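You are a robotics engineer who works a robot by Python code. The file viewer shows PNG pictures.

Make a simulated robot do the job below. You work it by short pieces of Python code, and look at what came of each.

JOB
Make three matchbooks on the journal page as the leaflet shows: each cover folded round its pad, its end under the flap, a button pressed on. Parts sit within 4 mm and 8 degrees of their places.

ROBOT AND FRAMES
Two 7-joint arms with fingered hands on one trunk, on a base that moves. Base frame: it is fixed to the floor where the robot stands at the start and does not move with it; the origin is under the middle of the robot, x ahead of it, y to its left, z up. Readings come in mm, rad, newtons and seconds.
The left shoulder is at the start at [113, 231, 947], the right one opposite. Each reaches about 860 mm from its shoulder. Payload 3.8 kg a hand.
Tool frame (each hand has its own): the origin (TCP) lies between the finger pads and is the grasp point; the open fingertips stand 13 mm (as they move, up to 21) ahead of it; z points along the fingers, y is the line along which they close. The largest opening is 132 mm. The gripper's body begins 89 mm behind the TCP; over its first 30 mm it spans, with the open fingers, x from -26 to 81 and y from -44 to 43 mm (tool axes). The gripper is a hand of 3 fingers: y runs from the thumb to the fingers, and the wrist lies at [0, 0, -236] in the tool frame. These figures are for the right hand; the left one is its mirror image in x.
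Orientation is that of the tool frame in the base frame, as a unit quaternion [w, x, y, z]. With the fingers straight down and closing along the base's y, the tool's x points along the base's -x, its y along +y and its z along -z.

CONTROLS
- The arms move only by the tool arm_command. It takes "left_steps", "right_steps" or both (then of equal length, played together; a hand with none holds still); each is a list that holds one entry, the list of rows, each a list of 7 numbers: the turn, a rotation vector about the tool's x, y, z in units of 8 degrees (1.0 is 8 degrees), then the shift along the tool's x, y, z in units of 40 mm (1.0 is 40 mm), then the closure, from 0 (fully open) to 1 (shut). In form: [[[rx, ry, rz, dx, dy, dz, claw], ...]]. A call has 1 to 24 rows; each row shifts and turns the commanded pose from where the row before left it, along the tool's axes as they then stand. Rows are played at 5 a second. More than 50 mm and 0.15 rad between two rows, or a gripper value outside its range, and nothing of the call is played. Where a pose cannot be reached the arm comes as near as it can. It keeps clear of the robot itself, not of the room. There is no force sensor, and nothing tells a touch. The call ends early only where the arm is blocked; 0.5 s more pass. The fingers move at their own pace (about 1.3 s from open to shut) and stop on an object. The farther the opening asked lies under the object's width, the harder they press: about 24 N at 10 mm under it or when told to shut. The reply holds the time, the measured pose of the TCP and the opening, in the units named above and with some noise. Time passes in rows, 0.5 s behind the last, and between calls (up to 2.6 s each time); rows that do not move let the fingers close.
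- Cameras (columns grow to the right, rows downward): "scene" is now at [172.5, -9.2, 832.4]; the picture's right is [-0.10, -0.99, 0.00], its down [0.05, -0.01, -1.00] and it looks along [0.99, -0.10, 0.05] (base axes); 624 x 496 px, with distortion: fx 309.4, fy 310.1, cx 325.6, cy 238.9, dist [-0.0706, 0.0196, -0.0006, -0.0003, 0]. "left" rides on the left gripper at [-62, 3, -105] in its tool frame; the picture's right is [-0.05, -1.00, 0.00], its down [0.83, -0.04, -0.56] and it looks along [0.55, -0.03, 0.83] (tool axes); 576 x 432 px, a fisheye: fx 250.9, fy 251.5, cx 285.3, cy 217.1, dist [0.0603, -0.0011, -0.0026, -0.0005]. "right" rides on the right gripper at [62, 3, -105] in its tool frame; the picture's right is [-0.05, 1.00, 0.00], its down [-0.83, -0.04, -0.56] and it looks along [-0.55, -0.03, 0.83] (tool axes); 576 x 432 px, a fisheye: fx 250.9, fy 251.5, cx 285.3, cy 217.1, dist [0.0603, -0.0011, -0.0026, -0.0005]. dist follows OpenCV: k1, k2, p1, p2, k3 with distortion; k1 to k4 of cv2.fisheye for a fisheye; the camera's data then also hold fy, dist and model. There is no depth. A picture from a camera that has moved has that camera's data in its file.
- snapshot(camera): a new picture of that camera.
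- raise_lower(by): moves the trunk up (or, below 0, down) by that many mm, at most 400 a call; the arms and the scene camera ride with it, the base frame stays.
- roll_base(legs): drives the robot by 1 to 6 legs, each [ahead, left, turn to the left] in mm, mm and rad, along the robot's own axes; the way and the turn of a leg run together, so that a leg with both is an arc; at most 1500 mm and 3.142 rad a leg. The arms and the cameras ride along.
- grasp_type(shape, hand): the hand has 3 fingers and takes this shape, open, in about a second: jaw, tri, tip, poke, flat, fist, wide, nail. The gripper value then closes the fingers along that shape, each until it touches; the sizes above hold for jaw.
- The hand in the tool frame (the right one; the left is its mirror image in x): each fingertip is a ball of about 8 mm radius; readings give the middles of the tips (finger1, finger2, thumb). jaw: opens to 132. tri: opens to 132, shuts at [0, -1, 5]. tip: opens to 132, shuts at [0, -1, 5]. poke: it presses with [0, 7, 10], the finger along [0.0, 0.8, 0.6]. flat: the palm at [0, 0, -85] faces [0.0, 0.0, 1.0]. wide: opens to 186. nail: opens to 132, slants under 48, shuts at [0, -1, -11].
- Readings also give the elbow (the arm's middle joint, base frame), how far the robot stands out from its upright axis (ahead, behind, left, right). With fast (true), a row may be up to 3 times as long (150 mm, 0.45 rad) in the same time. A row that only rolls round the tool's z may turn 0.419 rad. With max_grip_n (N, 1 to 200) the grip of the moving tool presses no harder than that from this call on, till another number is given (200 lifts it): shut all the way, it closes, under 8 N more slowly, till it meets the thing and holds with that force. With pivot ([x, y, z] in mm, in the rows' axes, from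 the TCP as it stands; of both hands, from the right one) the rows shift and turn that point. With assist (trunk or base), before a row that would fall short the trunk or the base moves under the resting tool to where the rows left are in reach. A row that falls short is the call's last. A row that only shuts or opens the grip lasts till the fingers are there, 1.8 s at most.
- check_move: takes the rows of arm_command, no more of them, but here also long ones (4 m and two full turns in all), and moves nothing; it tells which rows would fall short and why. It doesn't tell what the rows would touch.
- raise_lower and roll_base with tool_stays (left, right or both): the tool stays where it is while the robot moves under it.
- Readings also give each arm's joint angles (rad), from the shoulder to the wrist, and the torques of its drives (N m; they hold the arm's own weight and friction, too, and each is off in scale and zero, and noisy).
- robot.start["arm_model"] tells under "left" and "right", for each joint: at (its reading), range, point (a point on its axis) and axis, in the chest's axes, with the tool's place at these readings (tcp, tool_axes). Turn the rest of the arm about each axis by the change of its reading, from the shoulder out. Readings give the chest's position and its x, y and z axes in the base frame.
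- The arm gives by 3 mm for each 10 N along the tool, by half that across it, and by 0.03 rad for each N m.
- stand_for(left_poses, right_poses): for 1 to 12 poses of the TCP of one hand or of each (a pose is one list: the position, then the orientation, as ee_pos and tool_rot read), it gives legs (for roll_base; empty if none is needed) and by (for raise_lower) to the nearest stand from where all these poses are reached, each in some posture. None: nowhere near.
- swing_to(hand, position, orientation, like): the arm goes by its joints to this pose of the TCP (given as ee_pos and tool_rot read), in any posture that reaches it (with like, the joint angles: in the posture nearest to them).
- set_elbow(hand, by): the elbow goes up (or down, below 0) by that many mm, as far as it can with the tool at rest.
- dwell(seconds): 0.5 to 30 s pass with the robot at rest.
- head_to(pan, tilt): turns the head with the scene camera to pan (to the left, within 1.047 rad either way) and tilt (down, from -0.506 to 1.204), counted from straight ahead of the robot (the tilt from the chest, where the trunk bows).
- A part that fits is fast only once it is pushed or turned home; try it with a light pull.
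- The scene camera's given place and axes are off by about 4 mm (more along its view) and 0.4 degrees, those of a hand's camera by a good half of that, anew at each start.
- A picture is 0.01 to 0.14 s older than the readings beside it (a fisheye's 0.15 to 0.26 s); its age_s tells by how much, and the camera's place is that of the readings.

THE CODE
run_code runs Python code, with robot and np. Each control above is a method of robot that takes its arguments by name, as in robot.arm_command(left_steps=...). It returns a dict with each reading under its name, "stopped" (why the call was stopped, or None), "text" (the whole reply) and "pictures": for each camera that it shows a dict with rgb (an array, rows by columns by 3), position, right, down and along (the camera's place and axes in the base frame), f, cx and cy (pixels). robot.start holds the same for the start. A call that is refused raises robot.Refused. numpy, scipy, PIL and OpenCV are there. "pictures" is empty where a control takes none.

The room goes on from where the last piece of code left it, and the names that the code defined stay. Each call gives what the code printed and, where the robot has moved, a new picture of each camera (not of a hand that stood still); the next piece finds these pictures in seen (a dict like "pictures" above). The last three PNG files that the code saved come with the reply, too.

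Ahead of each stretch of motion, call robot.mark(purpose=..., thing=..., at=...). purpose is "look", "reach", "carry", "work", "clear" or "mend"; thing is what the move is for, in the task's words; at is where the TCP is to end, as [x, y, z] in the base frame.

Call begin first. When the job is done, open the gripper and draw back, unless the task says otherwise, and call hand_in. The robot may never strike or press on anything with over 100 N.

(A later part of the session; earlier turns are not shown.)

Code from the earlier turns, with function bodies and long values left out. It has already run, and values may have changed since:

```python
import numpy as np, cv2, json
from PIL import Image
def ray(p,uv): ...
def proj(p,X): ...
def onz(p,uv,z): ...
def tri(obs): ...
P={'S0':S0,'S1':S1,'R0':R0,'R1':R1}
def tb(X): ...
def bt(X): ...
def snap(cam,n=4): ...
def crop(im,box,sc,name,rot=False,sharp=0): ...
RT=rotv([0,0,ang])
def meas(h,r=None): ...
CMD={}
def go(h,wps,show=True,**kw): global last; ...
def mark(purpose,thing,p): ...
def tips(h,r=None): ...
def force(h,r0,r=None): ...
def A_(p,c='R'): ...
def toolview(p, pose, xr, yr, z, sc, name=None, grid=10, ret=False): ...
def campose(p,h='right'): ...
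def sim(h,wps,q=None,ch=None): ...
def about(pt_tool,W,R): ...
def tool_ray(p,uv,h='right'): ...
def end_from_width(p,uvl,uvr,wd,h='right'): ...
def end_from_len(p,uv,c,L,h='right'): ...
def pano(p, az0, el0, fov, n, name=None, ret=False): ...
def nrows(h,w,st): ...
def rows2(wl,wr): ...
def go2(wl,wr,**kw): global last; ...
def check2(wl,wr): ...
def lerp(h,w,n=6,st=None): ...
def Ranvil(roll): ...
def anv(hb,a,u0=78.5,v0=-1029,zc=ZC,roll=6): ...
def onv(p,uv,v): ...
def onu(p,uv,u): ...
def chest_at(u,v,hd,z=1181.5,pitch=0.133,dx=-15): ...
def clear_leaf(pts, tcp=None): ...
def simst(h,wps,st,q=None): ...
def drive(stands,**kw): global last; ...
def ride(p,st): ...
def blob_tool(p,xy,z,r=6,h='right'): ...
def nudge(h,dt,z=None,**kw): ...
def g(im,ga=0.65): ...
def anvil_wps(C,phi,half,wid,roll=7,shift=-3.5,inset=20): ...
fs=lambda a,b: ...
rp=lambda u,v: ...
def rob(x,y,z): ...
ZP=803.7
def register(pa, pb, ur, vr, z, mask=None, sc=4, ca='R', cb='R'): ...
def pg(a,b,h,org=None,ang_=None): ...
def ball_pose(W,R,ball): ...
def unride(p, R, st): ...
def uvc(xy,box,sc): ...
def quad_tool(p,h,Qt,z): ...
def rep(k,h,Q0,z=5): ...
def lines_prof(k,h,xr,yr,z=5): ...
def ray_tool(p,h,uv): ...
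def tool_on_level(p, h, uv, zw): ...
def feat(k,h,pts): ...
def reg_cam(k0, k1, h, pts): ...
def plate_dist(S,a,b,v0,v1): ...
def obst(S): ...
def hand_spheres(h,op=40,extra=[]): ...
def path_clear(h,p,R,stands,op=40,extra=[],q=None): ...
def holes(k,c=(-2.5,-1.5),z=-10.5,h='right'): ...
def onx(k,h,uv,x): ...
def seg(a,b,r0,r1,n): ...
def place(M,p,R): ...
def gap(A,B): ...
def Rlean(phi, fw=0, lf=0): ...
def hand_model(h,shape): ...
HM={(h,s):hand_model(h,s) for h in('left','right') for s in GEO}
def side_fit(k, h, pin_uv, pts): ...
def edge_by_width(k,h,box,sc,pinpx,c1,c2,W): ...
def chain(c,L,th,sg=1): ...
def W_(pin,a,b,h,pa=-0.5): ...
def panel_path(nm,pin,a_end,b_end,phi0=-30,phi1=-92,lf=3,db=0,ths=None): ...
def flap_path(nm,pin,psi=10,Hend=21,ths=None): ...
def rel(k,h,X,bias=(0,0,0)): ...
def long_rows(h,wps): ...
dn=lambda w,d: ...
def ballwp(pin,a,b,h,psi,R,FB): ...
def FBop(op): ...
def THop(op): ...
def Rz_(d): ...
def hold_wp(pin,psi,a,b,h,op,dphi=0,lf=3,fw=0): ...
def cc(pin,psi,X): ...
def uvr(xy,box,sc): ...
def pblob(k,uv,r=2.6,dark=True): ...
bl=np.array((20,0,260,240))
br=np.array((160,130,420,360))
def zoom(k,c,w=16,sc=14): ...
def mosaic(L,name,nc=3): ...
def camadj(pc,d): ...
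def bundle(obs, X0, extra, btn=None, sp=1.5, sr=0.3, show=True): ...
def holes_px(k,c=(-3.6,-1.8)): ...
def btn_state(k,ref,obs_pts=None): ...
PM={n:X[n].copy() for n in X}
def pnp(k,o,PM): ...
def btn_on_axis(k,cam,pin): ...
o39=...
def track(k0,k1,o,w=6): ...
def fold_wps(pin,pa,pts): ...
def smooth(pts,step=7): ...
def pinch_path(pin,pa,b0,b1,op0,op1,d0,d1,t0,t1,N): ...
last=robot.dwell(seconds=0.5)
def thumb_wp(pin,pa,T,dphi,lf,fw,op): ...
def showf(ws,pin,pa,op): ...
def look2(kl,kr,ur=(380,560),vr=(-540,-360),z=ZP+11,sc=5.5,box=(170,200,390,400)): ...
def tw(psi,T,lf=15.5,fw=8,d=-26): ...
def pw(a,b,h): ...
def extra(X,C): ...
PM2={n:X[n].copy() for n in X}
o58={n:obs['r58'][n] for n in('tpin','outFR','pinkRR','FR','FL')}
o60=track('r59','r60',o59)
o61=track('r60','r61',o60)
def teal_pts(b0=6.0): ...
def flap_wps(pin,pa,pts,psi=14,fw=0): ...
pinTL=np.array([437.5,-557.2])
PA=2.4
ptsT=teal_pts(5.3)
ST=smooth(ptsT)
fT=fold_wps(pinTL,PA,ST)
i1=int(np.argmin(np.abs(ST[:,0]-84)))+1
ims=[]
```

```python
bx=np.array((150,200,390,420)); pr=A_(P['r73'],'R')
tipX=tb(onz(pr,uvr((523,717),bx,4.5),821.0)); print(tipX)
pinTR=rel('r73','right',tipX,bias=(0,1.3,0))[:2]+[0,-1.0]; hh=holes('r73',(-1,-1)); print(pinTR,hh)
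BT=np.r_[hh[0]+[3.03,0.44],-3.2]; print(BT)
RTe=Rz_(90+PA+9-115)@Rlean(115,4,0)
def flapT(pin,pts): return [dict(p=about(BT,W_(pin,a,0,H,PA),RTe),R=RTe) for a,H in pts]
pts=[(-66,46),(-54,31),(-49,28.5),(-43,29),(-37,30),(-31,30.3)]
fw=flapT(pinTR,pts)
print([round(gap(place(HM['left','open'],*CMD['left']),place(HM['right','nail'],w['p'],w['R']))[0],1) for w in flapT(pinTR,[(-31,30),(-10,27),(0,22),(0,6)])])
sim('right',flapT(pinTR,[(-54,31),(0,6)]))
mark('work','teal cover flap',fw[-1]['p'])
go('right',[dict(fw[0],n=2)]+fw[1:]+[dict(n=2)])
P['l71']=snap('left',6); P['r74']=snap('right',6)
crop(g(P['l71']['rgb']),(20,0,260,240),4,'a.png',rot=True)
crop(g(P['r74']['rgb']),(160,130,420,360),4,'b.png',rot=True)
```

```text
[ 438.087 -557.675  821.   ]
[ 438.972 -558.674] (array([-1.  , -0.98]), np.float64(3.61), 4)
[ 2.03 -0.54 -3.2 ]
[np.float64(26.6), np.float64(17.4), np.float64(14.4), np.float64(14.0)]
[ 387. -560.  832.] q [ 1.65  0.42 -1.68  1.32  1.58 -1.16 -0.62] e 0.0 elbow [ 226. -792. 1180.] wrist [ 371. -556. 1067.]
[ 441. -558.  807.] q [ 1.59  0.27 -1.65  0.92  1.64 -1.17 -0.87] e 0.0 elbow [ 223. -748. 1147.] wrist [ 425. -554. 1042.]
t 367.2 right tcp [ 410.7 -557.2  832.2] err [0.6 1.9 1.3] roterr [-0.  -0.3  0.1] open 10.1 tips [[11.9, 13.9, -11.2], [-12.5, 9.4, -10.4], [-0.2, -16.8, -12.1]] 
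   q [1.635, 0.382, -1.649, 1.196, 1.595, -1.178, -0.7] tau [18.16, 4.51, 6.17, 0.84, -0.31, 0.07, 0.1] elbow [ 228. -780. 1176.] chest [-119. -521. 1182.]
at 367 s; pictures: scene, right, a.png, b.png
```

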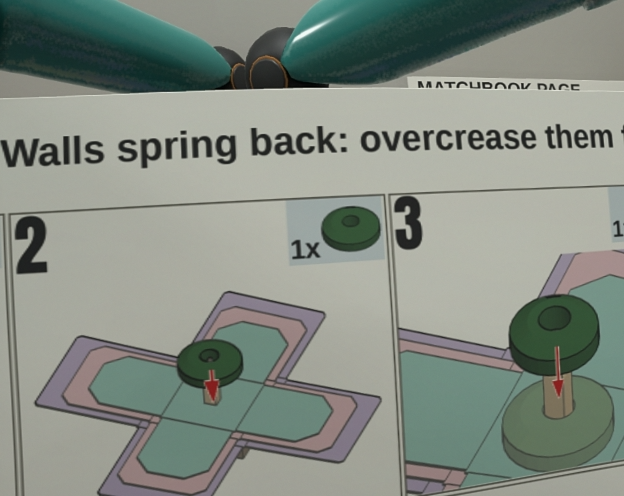

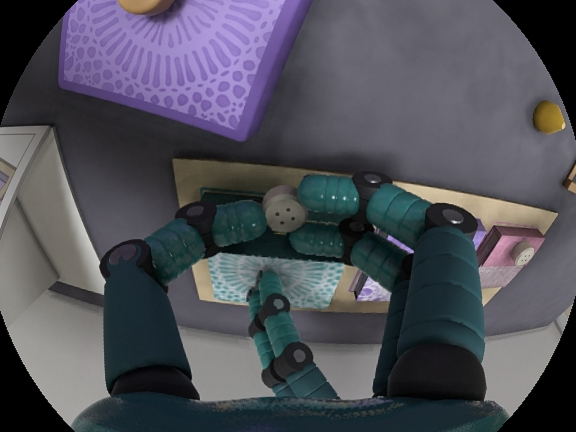

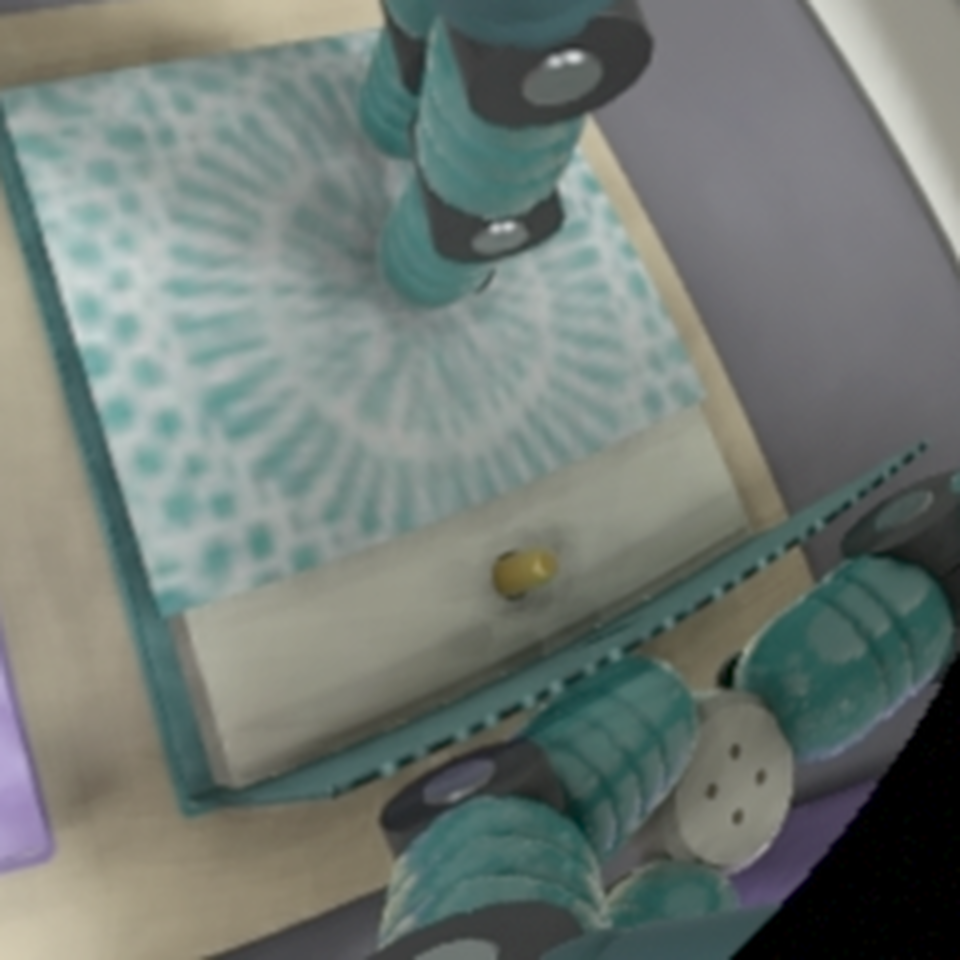

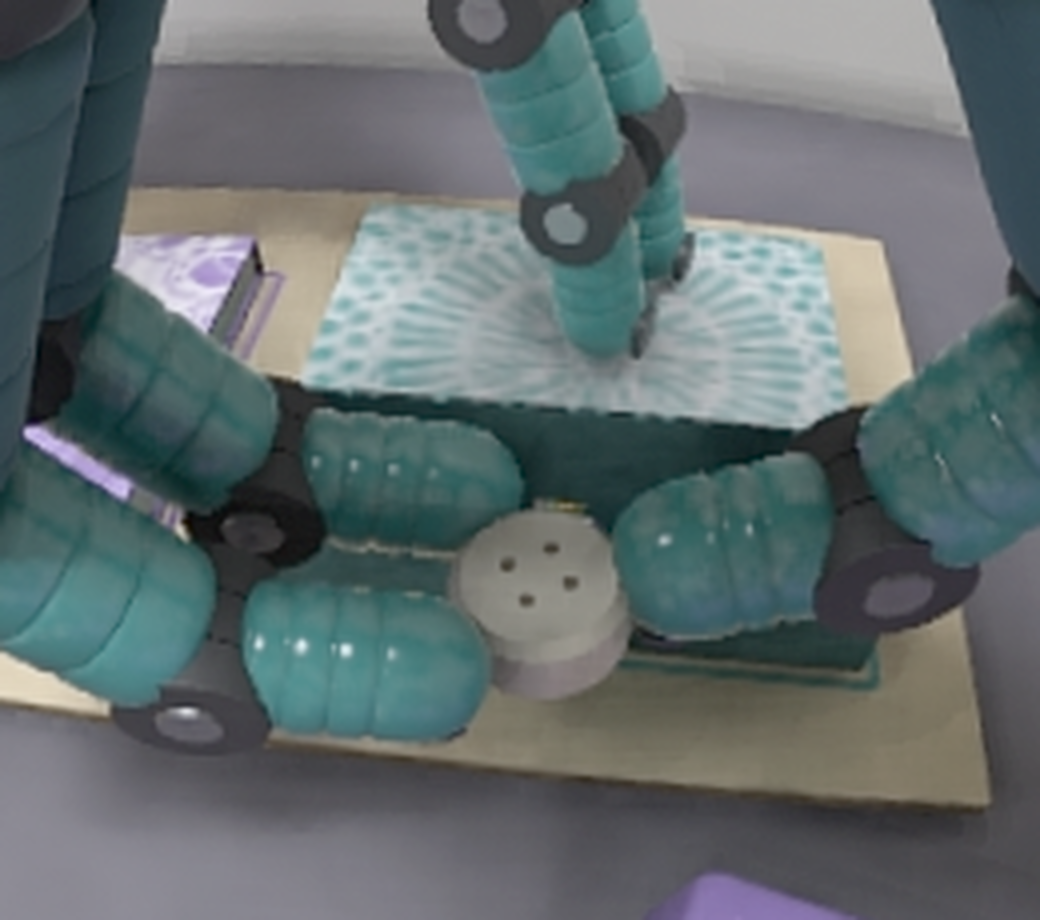

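```python
pinTR=pinTR+[0,-0.6]
fw=flapT(pinTR,[(-25,30.2),(-19,29.3),(-13.5,27.3),(-8.5,25.3),(-4,23.6),(0,22.3)])
mark('work','teal cover flap',fw[-1]['p'])
go('right',fw+[dict(n=2)]); freeR=last
P['r75']=snap('right',6); P['l72']=snap('left',4)
crop(g(P['r75']['rgb']),(160,110,420,340),4,'a.png',rot=True)
pp=np.array([437.5,-558.5,0])
def pw(a,b,h): return W_(pp,a,b,h,2.3)
ptsT3={'pin':pw(0,0,16.4),'panRL':pw(85,47,11),'panRR':pw(85,-47,11),'outFR':pw(-15.2,-48.5,0),'purpRR':pw(69.7,69.3,11),'FR':pw(-34,-63.5,0),'RR':pw(106,-63,0),'pbtn':pw(0,106,21.5)}
L=[]
for k in ['r73','r74','r75','l71']:
    pc=A_(P[k],k[0].upper())
    for n,Xq in ptsT3.items():
        uv=proj(pc,bt(Xq)); I=zoom(k,uv,12,8); cv2.putText(I,k+' '+n,(20,185),0,0.5,(0,0,255),1); L.append(I)
mosaic(L,'b.png',8)
```

```text
t 369.0 right tcp [ 440.7 -557.4  823.5] err [-0.3  1.   0.6] roterr [ 0.1 -0.2  0.1] open 10.1 tips [[11.9, 13.9, -11.2], [-12.5, 9.4, -10.4], [-0.2, -16.8, -12.1]] 
   q [1.607, 0.295, -1.621, 0.969, 1.62, -1.196, -0.85] tau [17.4, 4.01, 5.38, 1.02, -0.3, 0.19, 0.12] elbow [ 227. -753. 1156.] chest [-119. -521. 1182.]
at 369 s; pictures: scene, right, a.png, b.png
```

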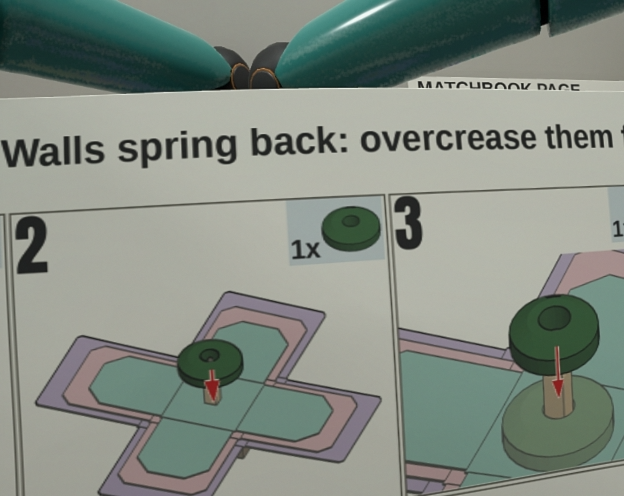

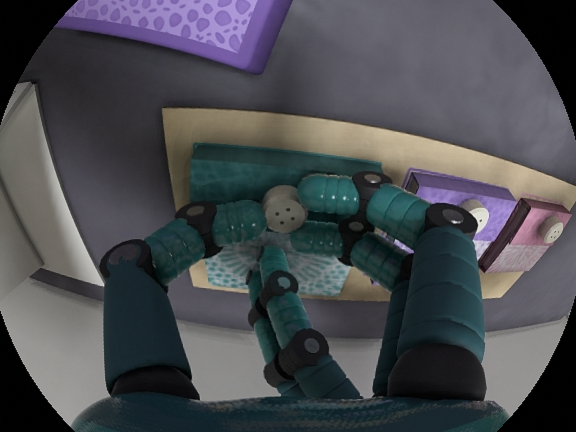

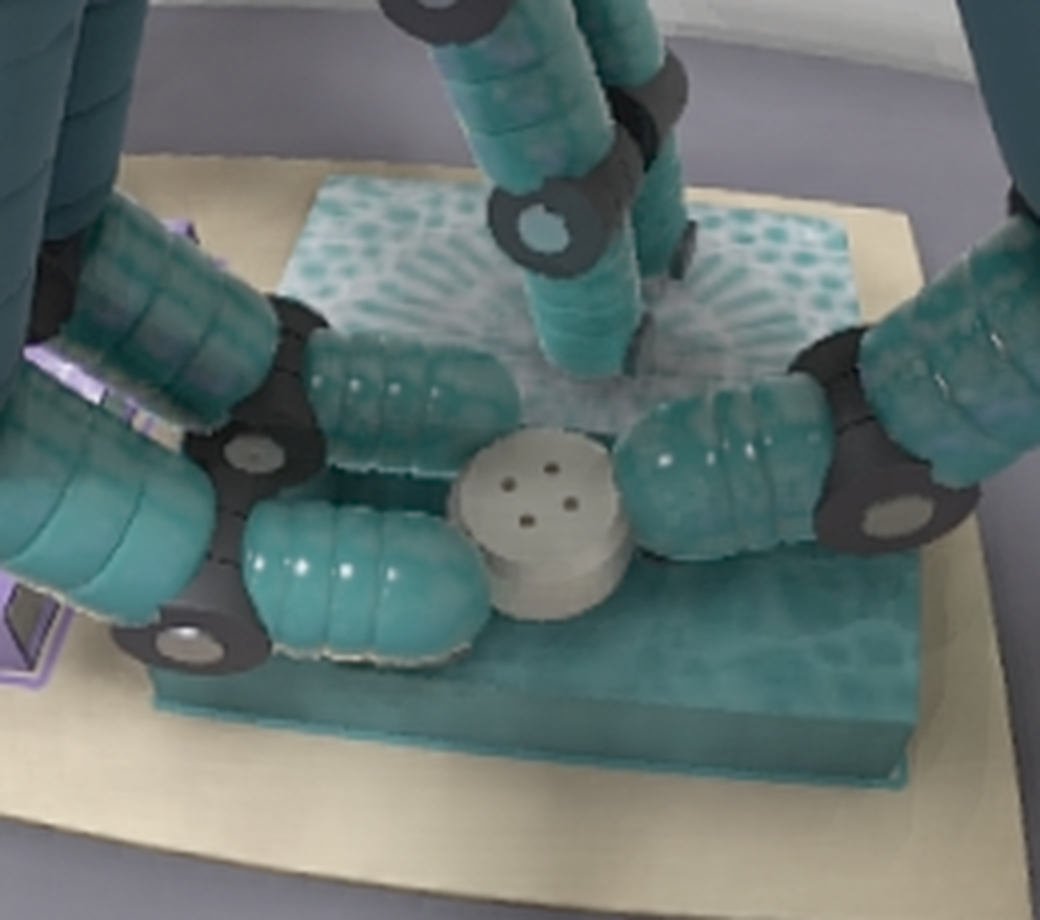

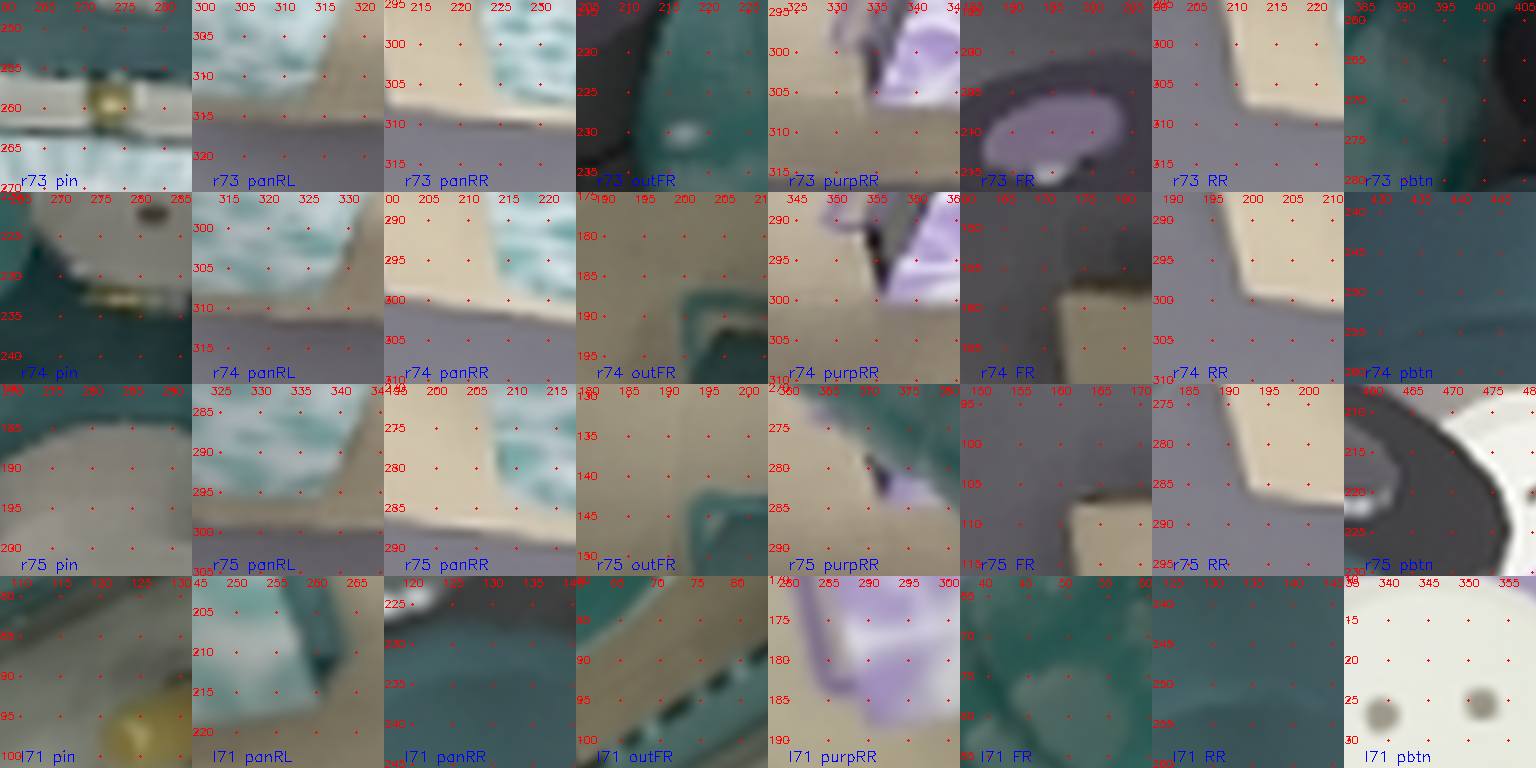

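```python
more={'RL':pw(106.5,245,0),'pinkRR':pw(54.2,166,11.2),'poutRR':pw(70.5,65.5,0),'kbtn':pw(0,196.5,21.5)}
L=[]
for k in ['r74','r75','l71']:
    pc=A_(P[k],k[0].upper())
    for n,Xq in more.items():
        uv=proj(pc,bt(Xq)); I=zoom(k,uv,14,9); cv2.putText(I,k+' '+n,(20,245),0,0.5,(0,0,255),1); L.append(I)
mosaic(L,'b.png',4)
```

```text
at 369 s; pictures: b.png
```

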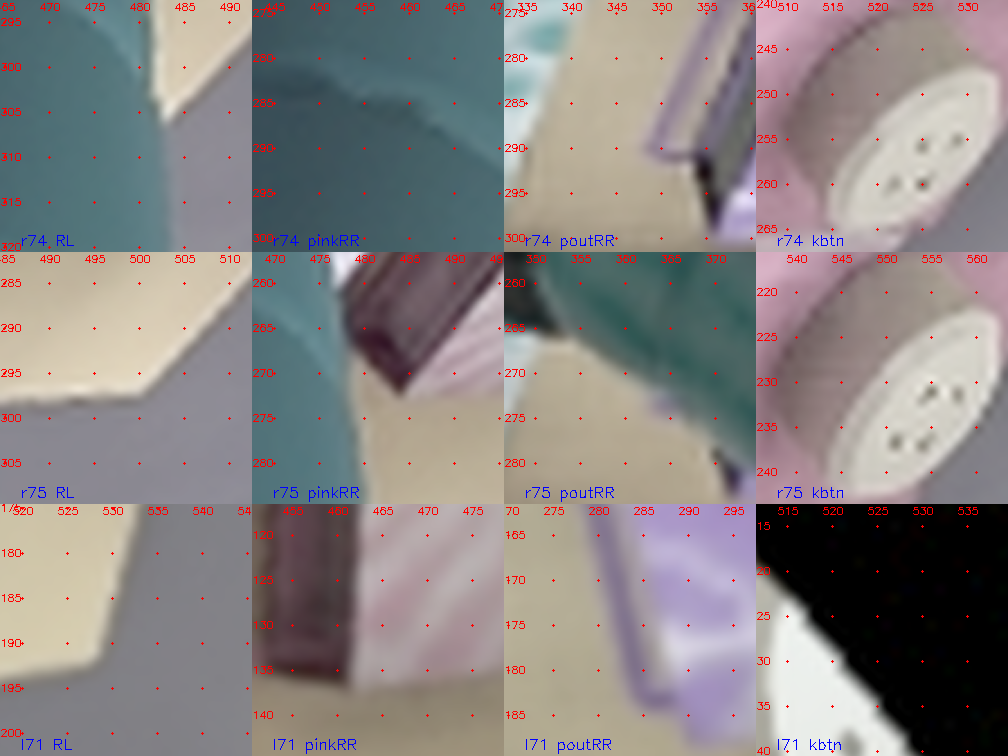

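```python
hl4=np.array([pblob('l71',uvr(q,bl,4)) for q in[(711,791),(735,751),(760,776),(737,817)]]); hr4=np.array([pblob('r74',uvr(q,br,4),3) for q in[(507,565),(551,548),(571,583),(527,600)]])
obs={'r73':dict(pin=(273.2,259.5),panRL=(313.8,313.0),panRR=(224.3,306.5),purpRR=(334.5,306.8),RR=(211.0,307.6),poutRR=(329.8,299.3)),
'r74':dict(panRL=(327.0,308.3),panRR=(214.0,298.2),outFR=(200.7,188.0),purpRR=(356.0,300.4),FR=(171.8,158.7),RR=(199.0,299.6),poutRR=(349.3,290.6),kbtn=(525.2,257.7),b74=hr4.mean(0)),
'r75':dict(outFR=(193.6,143.2),purpRR=(371.8,284.0),FR=(161.3,107.5),RR=(192.7,286.0),RL=(500.3,297.4),pinkRR=(484.0,272.6),kbtn=(554.5,234.0),b75=holes_px('r75',(-1,-1))),
'l71':dict(pin=(124.3,97.8),panRL=(260.3,216.7),purpRR=(289.7,188.5),poutRR=(284.9,184.0),RL=(528.4,192.4),pinkRR=(461.6,137.2),b74=hl4.mean(0))}
X0={n:v for n,v in dict(ptsT3,**more,b74=pw(-30,1,40),b75=pw(0,0,32)).items() if n!='pbtn'}
def extra(X,C):
    r=[(X[n][2]-ZP)/0.2 for n in('FR','RR','outFR','RL','poutRR')]+[(X['pin'][2]-ZP-16.4)/0.4,(X['panRL'][2]-X['panRR'][2])/0.5,(X['panRL'][2]-ZP-11)/1,(X['pinkRR'][2]-ZP-11.2)/.7,(X['purpRR'][2]-ZP-11)/.7]
    r+=[(np.linalg.norm(X['b74']-tb(C['r74']['position']))-np.linalg.norm(X['b75']-tb(C['r75']['position'])))/0.15]
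    return r
C,X,sd=bundle(obs,X0,extra)
print('button top - pin',cc(X['pin'],PA,X['b75']).round(2),sd('b75','pin').round(2),'range',np.linalg.norm(X['b75']-tb(C['r75']['position'])),holes('r75',(-1,-1)))
for n in X: print(n,cc(X['pin'],PA,X[n]).round(1))
print(proj(C['r74'],bt(X['pin'])),[tb(tri([(C['l71'],a),(C['r74'],b)])[0]).round(2) for a,b in zip(hl4,hr4)])
```

```text
cost 28.1 71
r73 [ 0.09  0.43 -0.23 -0.17 -0.11 -0.07] {'pin': [0.2, 0.0], 'panRL': [-0.7, 0.2], 'panRR': [-0.0, -0.0], 'purpRR': [0.3, -0.1], 'RR': [0.1, 0.2], 'poutRR': [0.2, -0.2]}
r74 [ 1.26 -0.87 -0.85 -0.18 -0.11  0.08] {'panRL': [0.4, 0.1], 'panRR': [0.0, 0.0], 'outFR': [-0.0, 0.1], 'purpRR': [-0.2, -0.1], 'FR': [0.0, -0.1], 'RR': [0.1, 0.0], 'poutRR': [-0.2, 0.1], 'kbtn': [-0.0, -0.0], 'b74': [-0.0, 0.0]}
r75 [ 1.02 -0.94 -0.07 -0.25  0.11 -0.02] {'outFR': [0.0, -0.0], 'purpRR': [0.1, 0.1], 'FR': [-0.0, 0.1], 'RR': [-0.1, -0.1], 'RL': [0.1, -0.2], 'pinkRR': [-0.2, 0.1], 'kbtn': [0.0, 0.0], 'b75': [-0.0, -0.0]}
l71 [-2.49  1.32  2.29  0.15  0.2  -0.2 ] {'pin': [-0.1, 0.0], 'panRL': [0.1, -0.1], 'purpRR': [-0.1, 0.1], 'poutRR': [0.1, -0.0], 'RL': [-0.1, 0.1], 'pinkRR': [0.1, -0.1], 'b74': [0.0, -0.0]}
{'pin': [438.7, -557.8, 819.8], 'panRL': [521.9, -505.7, 814.1], 'panRR': [524.8, -601.1, 814.1], 'outFR': [425.7, -607.4, 803.7], 'purpRR': [506.1, -485.9, 814.9], 'FR': [407.9, -624.3, 803.7], 'RR': [547.7, -619.2, 803.7], 'RL': [535.9, -307.8, 803.7], 'pinkRR': [486.9, -389.0, 814.8], 'poutRR': [508.3, -489.2, 803.7], 'kbtn': [431.1, -359.0, 827.1], 'b74': [409.2, -557.9, 842.3], 'b75': [440.5, -557.6, 834.7]}
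button top - pin [ 1.76  0.14 31.01] [0.37 0.42 0.56] range 108.4989043061917 (array([-0.26, -1.31]), np.float64(3.43), 3)
pin [ 0.   0.  16.1]
panRL [85.3 48.6 10.4]
panRR [ 84.2 -46.9  10.4]
outFR [-15.1 -49.   -0. ]
purpRR [70.3 69.  11.2]
FR [-33.6 -65.2   0. ]
RR [106.3 -65.9  -0. ]
RL [107.6 245.7   0. ]
pinkRR [ 55.2 166.7  11.1]
poutRR [72.4 65.6  0. ]
kbtn [  0.7 199.   23.4]
b74 [-29.5   1.2  38.6]
b75 [ 1.8  0.1 31. ]
[278.313 232.67 ] [array([ 410.  , -554.31,  842.15]), array([ 412.63, -558.68,  842.59]), array([ 408.38, -561.35,  842.5 ]), array([ 405.66, -557.04,  842.07])]
at 369 s; pictures: none, as the robot has not moved
```

```python
h75=np.array([pblob('r75',q,3) for q in hr4]); print(h75-hr4)
obs['r75']['b75']=h75.mean(0)
C,X,sd=bundle(obs,X0,extra,show=False)
print('button top - pin',cc(X['pin'],PA,X['b75']).round(2),sd('b75','pin').round(2))
```

```text
[[-0.254  0.019]
 [-0.091 -0.046]
 [-0.118 -0.283]
 [-0.095 -0.141]]
button top - pin [ 2.09  0.43 31.28] [0.37 0.42 0.55]
at 369 s; pictures: none, as the robot has not moved
```

```python
pinTR=W_(pinTR,-1.8,-0.4,0,PA)[:2]
mark('work','button on the teal matchbook',flapT(pinTR,[(0,12)])[0]['p'])
go('right',flapT(pinTR,[(0,20.8)])+[dict(n=1)])
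P['r76']=snap('right',6)
PM3={n:X[n].copy() for n in X}
o75={n:obs['r75'][n] for n in('outFR','FR','RR','RL','pinkRR','kbtn')}
def btn_by_range(k,k0,o0,PM,h0,rng):
    o=track(k0,k,o0); cam=pnp(k,o,PM); hk=np.array([pblob(k,q,3) for q in h0]); d=RT.T@ray(cam,hk.mean(0)); Xb=tb(cam['position'])+rng*d
    print(k,'button top',cc(PM['pin'],PA,Xb).round(2),'holes moved',(hk-h0).mean(0).round(2)); return o
rng=np.linalg.norm(X['b75']-tb(C['r75']['position']))
btn_by_range('r75','r75',o75,PM3,h75,rng); o76=btn_by_range('r76','r75',o75,PM3,h75,rng)
```

```text
t 369.7 right tcp [ 439.3 -558.3  821.6] err [0.  0.6 0.2] roterr [ 0.2 -0.3 -0. ] open 10.1 tips [[11.9, 13.9, -11.2], [-12.5, 9.4, -10.4], [-0.2, -16.8, -12.1]] 
   q [1.604, 0.3, -1.623, 0.981, 1.614, -1.192, -0.841] tau [17.46, 3.64, 5.54, 0.31, -0.26, -0.06, 0.05] elbow [ 225. -755. 1156.] chest [-119. -521. 1182.]
r75 d [ 1.07 -1.09 -0.16 -0.22  0.12 -0.01] rms px 0.1
r75 button top [ 2.13  0.34 31.18] holes moved [-0. -0.]
r76 d [ 2.77 -0.39  0.19 -0.19  0.04  0.06] rms px 0.13
r76 button top [ 0.89 -0.3  29.67] holes moved [-0.   -0.01]
at 370 s; pictures: scene
```

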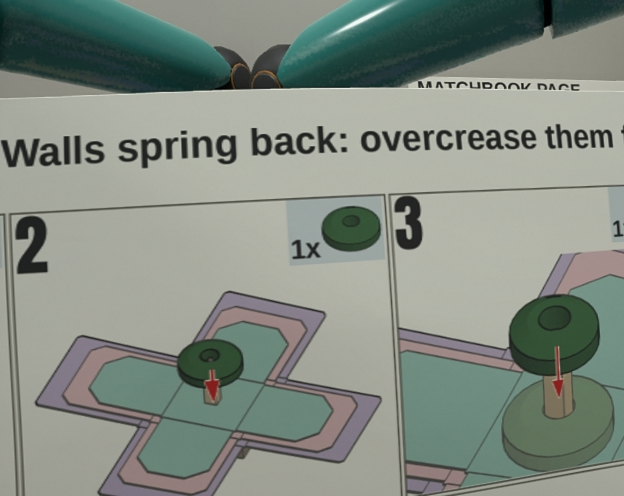

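```python
pinTR=W_(pinTR,-0.5,0.2,0,PA)[:2]
def bs(k,o0,k0):
    P[k]=snap('right',4); Hr=(meas('right')[0]+meas('right')[1]@BT)[2]-ZP; F=force('right',freeR); print('F',F.round(1),'H read',round(Hr,1))
    return btn_by_range(k,k0,o0,PM3,h75,rng),F,Hr
go('right',flapT(pinTR,[(0,19.3),(0,17.8),(0,16.3),(0,14.8)])+[dict(n=1)])
o77,F,Hr=bs('r77',o76,'r76'); k='r77'
if F[2]<4 and Hr<16.8:
    go('right',flapT(pinTR,[(0.2,13.3),(0.3,11.8),(0.3,10.5),(0.3,9.5)])+[dict(n=1)])
    o78,F,Hr=bs('r78',o77,'r77'); k='r78'
crop(g(P[k]['rgb']),(160,110,420,340),4,'b.png',rot=True)
```

```text
t 370.8 right tcp [ 440.1 -556.8  816.4] err [1.3 1.9 1. ] roterr [ 0.1 -0.1 -0. ] open 10.3 tips [[11.9, 13.9, -11.2], [-12.5, 9.4, -10.4], [-0.2, -16.8, -12.1]] 
   q [1.595, 0.293, -1.623, 0.972, 1.609, -1.187, -0.843] tau [16.52, 4.04, 4.79, 1.01, -0.28, 0.06, 0.13] elbow [ 223. -756. 1152.] chest [-119. -521. 1182.]
F [0.2 0.5 1.6] H read 15.8
r77 d [ 2.17  0.8  -0.24 -0.16  0.12 -0.01] rms px 0.17
r77 button top [ 0.08  0.2  24.46] holes moved [-0.32  0.19]
t 372.1 right tcp [ 439.4 -557.5  816.9] err [0.3 1.2 6.8] roterr [ 0.2 -0.3 -0. ] open 11.4 tips [[11.6, 14.0, -12.1], [-12.5, 9.4, -10.4], [-0.2, -16.8, -12.1]] 
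   q [1.59, 0.29, -1.623, 0.967, 1.607, -1.183, -0.846] tau [12.83, 3.68, 3.09, 0.94, -0.29, -0.2, 0.12] elbow [ 227. -754. 1149.] chest [-119. -522. 1182.]
F [0.3 1.5 7.9] H read 16.3
r78 d [ 2.3   0.07  0.47 -0.36  0.19 -0.07] rms px 0.28
r78 button top [ 0.53  0.44 22.99] holes moved [-1.08  1.5 ]
at 372 s; pictures: scene, right, b.png
```

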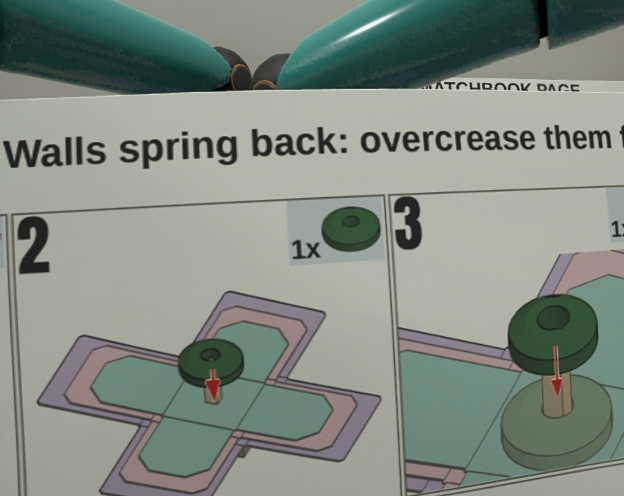

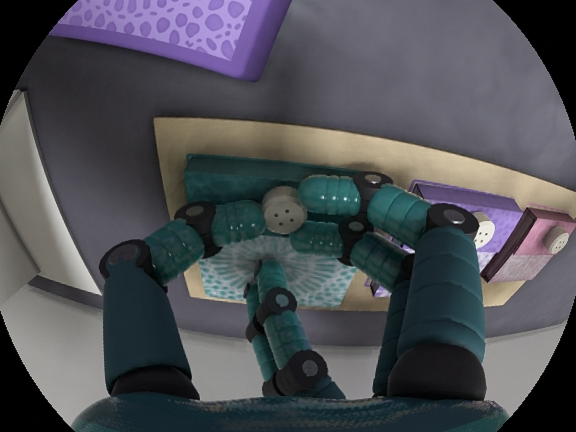

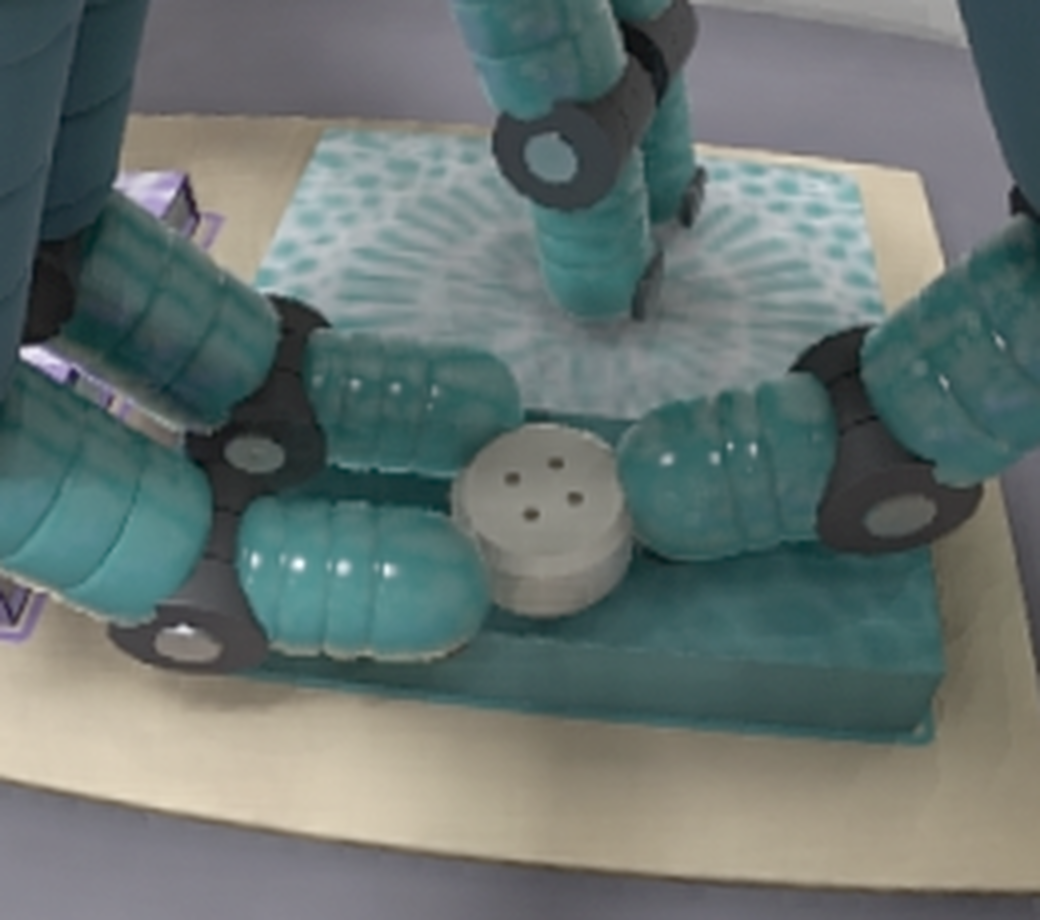

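```python
go('right',flapT(pinTR,[(0.3,8.8),(0.3,7.8),(0.3,6.8),(0.3,5.8)])+[dict(n=1)],max_grip_n=14)
o79,F,Hr=bs('r79',o78,'r78')
for k in('r76','r77','r78','r79'):
    hk=np.array([pblob(k,q,3) for q in h75]); print(k,np.linalg.norm(hk-hk.mean(0),axis=1).mean().round(3),hk.mean(0).round(2))
crop(g(P['r79']['rgb']),(160,110,420,340),4,'b.png',rot=True)
```

```text
t 373.2 right tcp [ 438.2 -557.1  813.1] err [-0.9  1.6  6.7] roterr [ 0.3 -0.2 -0. ] open 11.4 tips [[11.8, 14.3, -13.2], [-11.9, 8.7, -11.2], [-0.1, -15.9, -13.5]] 
   q [1.587, 0.284, -1.62, 0.955, 1.609, -1.183, -0.855] tau [12.44, 3.79, 2.51, 0.67, -0.71, 0.25, 0.13] elbow [ 223. -752. 1147.] chest [-119. -522. 1182.]
F [-2.4  1.  11. ] H read 12.5
r79 d [ 2.19  0.9  -0.04 -0.29  0.2  -0.  ] rms px 0.32
r79 button top [ 1.18  0.62 22.18] holes moved [-0.95  3.01]
r76 7.686 [284.62 215.83]
r77 7.685 [284.3  216.02]
r78 7.648 [283.54 217.33]
r79 7.682 [283.67 218.84]
at 373 s; pictures: scene, b.png
```

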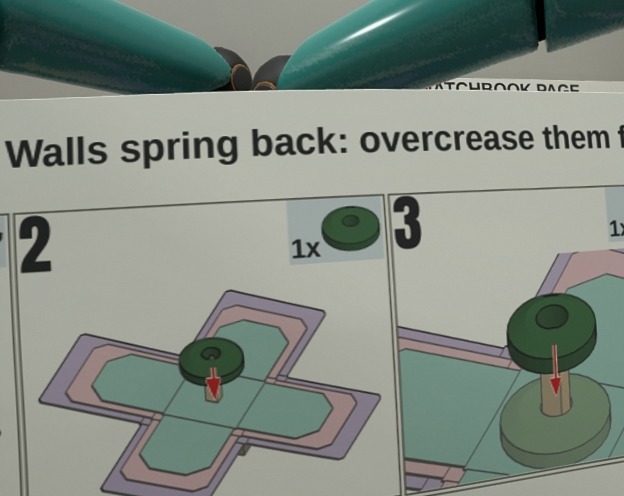

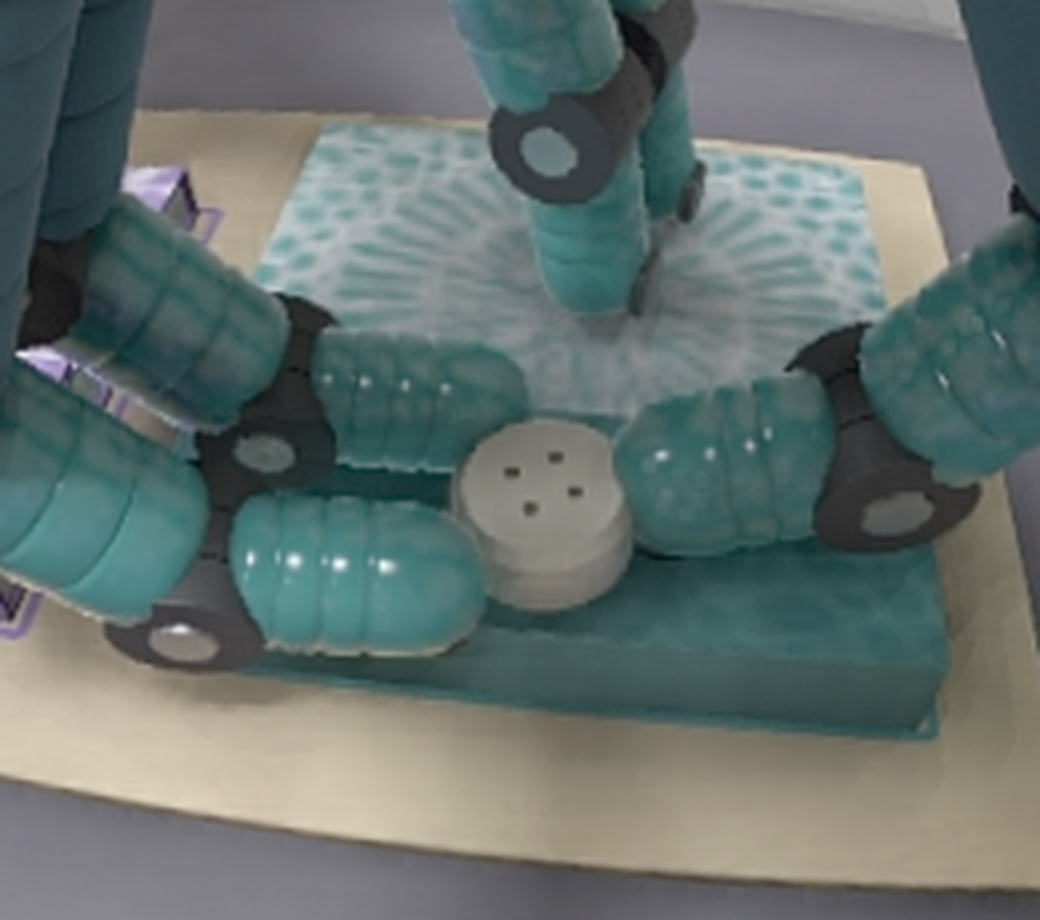

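```python
def on_axis(k,o,PM,uv):
    cam=pnp(k,o,PM); d=RT.T@ray(cam,uv); oo=tb(cam['position']); pin=PM['pin']; t=((pin[:2]-oo[:2])@d[:2])/(d[:2]@d[:2]); print('   ',k,cc(pin,PA,oo+t*d).round(2))
f5=lambda o:{n:o[n] for n in('tpin','outFR','pinkRR','FR','FL')}
on_axis('r60',f5(o60),PM2,holes_px('r60')); on_axis('r61',f5(o61),PM2,holes_px('r61'))
o63=track('r58','r63',f5(o58),8); h63=np.array([pblob('r63',uvr(q,np.array((160,90,420,320)),4),3) for q in[(515,440),(556,446),(549,483),(507,475)]]); on_axis('r63',o63,PM2,h63.mean(0))
o43=track('r39','r43',{n:o39[n] for n in('ppin','RL','FL','outFR','poutFL')},7); h43=np.array([pblob('r43',uvr(q,np.array((160,110,420,340)),4),3) for q in[(513,468),(557,472),(552,511),(507,505)]]); on_axis('r43',o43,PM,h43.mean(0))
for k,o in(('r77',o77),('r78',o78),('r79',o79)): on_axis(k,o,PM3,np.mean([pblob(k,q,3) for q in h75],0))
```

```text
r60 d [ 0.03 -0.16 -2.03 -0.34  0.16 -0.04] rms px 0.18
    r60 [-0.1   0.53 23.55]
r61 d [ 1.31  0.68 -0.89 -0.27  0.1  -0.18] rms px 0.21
    r61 [-0.11  0.59 23.55]
r63 d [-0.21 -0.95 -1.06 -0.22  0.04  0.07] rms px 0.18
    r63 [-0.12  0.62 23.09]
r43 d [ 1.43 -2.34 -2.66 -0.06 -0.3   0.46] rms px 0.58
    r43 [ 0.15 -0.66 22.75]
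r77 d [ 2.17  0.8  -0.24 -0.16  0.12 -0.01] rms px 0.17
    r77 [-0.01  0.19 24.58]
r78 d [ 2.3   0.07  0.47 -0.36  0.19 -0.07] rms px 0.28
    r78 [-0.02  0.41 23.71]
r79 d [ 2.19  0.9  -0.04 -0.29  0.2  -0.  ] rms px 0.32
    r79 [-0.04  0.54 23.75]
at 373 s; pictures: none, as the robot has not moved
```

```python
P['l73']=snap('left',4)
go('right',flapT(pinTR,[(0.2,9.5),(0,12.5),(0,14.8),(0,16.6)])+[dict(n=1)])
P['r80']=snap('right',4); P['l74']=snap('left',4); print(force('right',freeR).round(1))
oo=dict(o77,lid=(250,79),leaf=(24,91))
for k in('r78','r79','r80'):
    o=track('r77',k,oo); print(k,{n:np.round(np.array(o[n])-oo[n],1).tolist() for n in o},np.mean([pblob(k,q,3) for q in h75],0).round(1))
crop(g(P['r80']['rgb']),(130,50,420,340),3.5,'b.png',rot=True)
crop(g(P['r77']['rgb']),(130,50,420,340),3.5,'a.png',rot=True)
```

```text
t 374.7 right tcp [ 439.8 -557.8  818. ] err [1.  0.9 0.8] roterr [ 0.2 -0.2 -0. ] open 9.5 tips [[11.9, 15.2, -10.9], [-11.6, 9.2, -10.7], [0.6, -15.4, -12.5]] 
   q [1.611, 0.295, -1.651, 0.976, 1.637, -1.173, -0.843] tau [18.99, 4.08, 5.9, -0.05, -0.36, -0.04, 0.1] elbow [ 226. -756. 1158.] chest [-118. -521. 1182.]
[ 0.2  1.  -3.5]
r78 {'outFR': [-2.3, 0.9], 'FR': [-2.5, 1.5], 'RR': [-1.2, 1.9], 'RL': [0.3, 1.4], 'pinkRR': [0.8, 2.1], 'kbtn': [1.2, 1.8], 'lid': [-3.4, 0.5], 'leaf': [-3.4, 1.3]} [283.5 217.3]
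r79 {'outFR': [-3.4, 1.5], 'FR': [-4.1, 2.2], 'RR': [-1.9, 3.3], 'RL': [0.4, 1.9], 'pinkRR': [1.3, 3.0], 'kbtn': [1.8, 2.3], 'lid': [-5.0, 0.3], 'leaf': [-5.5, 1.9]} [283.7 218.8]
r80 {'outFR': [-1.1, 0.9], 'FR': [-1.7, 1.2], 'RR': [-0.6, 2.2], 'RL': [-0.4, -0.3], 'pinkRR': [0.4, 0.4], 'kbtn': [0.0, -0.2], 'lid': [-1.6, -0.2], 'leaf': [0.9, -0.1]} [285.6 216.5]
at 375 s; pictures: scene, right, b.png, a.png
```

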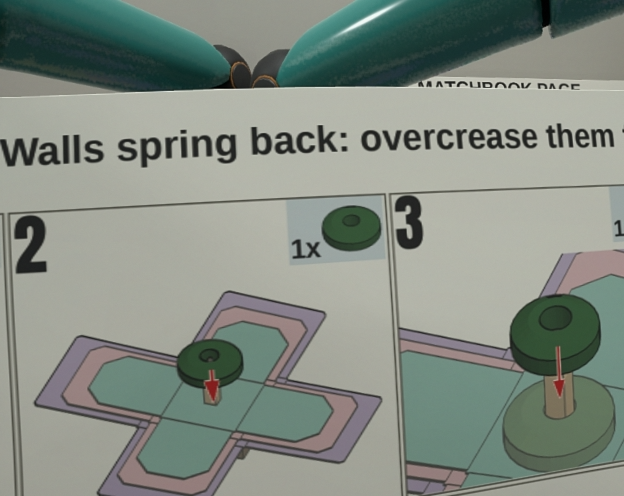

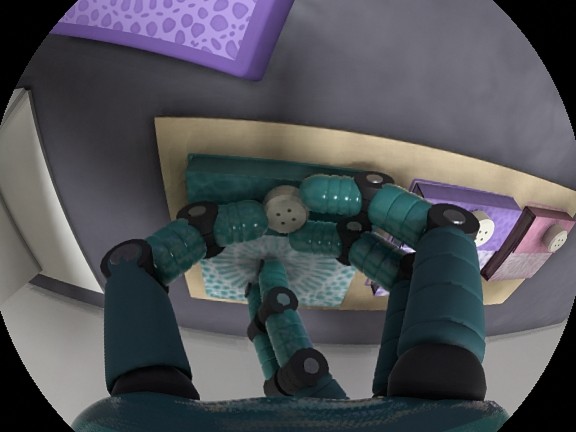

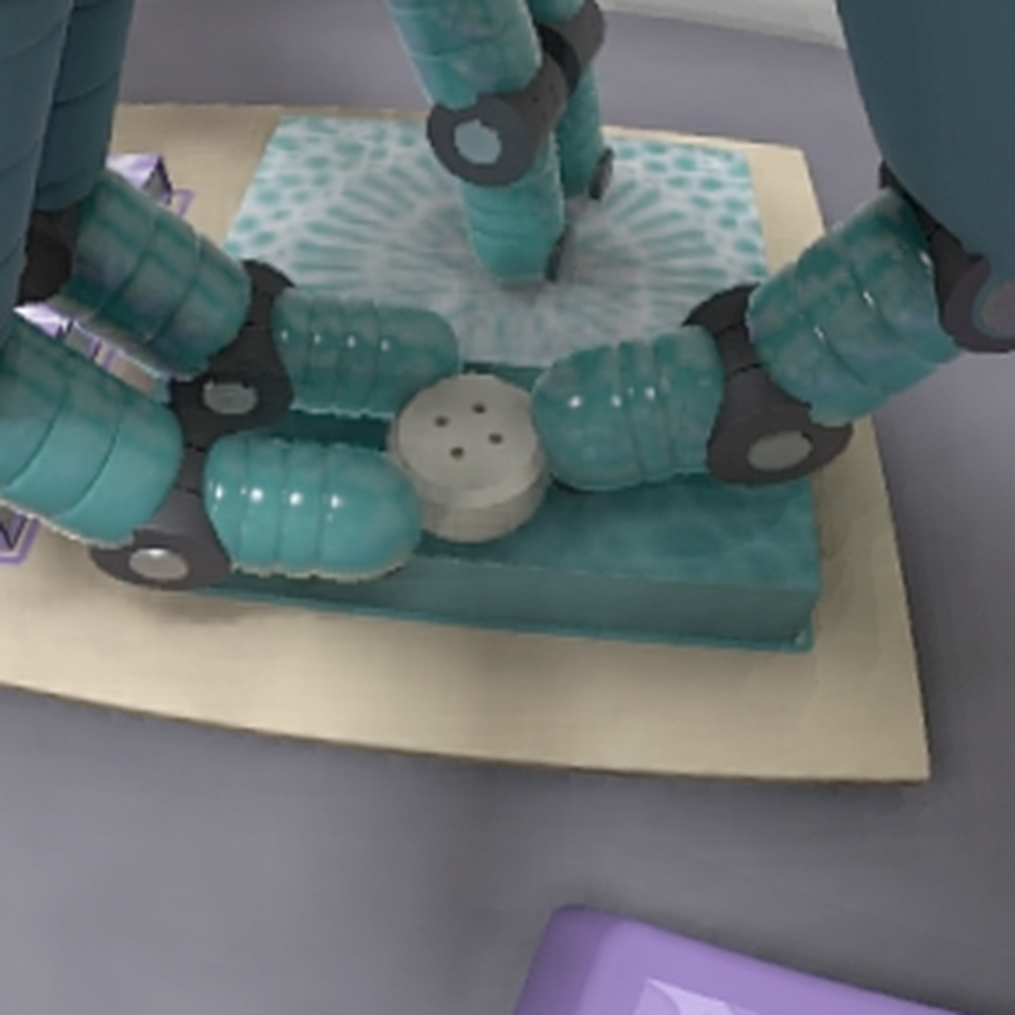

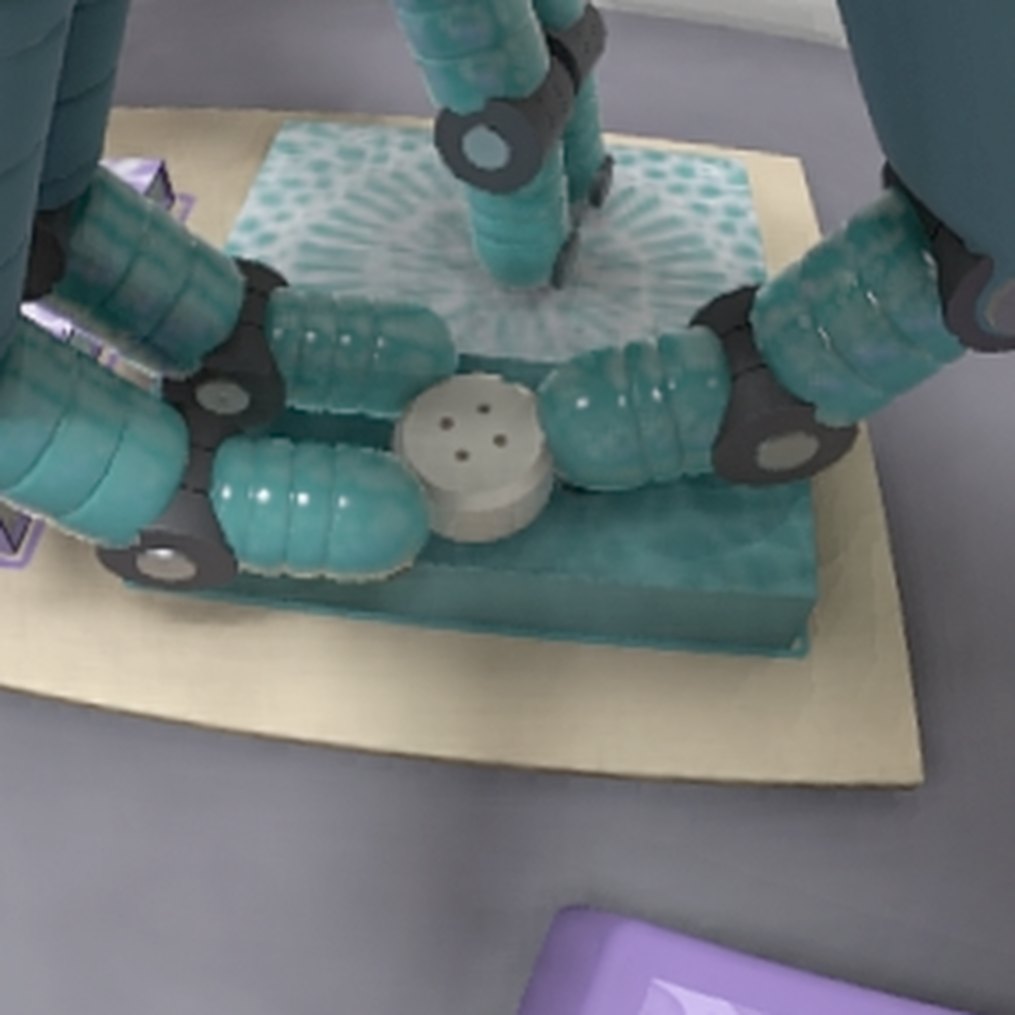

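```python
fw=flapT(pinTR,[(0,13.6),(0,13.6),(0,14.2),(0,19),(0,28)])
mark('clear','button on the teal matchbook',fw[-1]['p'])
go('right',[fw[0],dict(fw[1],c=1-36/132),fw[2],fw[3],fw[4],dict(n=1)])
P['r81']=snap('right',6)
crop(g(P['r81']['rgb']),(130,50,420,340),3.5,'b.png',rot=True)
```

```text
t 376.9 right tcp [ 438.6 -557.9  829.9] err [-0.2  0.8  1.3] roterr [ 0.1 -0.3 -0. ] open 36.6 tips [[12.0, 26.3, -11.0], [-12.7, 25.9, -10.7], [-1.1, -26.9, -11.5]] 
   q [1.627, 0.312, -1.639, 1.002, 1.637, -1.189, -0.833] tau [18.37, 4.24, 5.76, 0.69, -0.14, -0.09, 0.1] elbow [ 226. -759. 1164.] chest [-118. -521. 1182.]
at 377 s; pictures: scene, right, b.png
```

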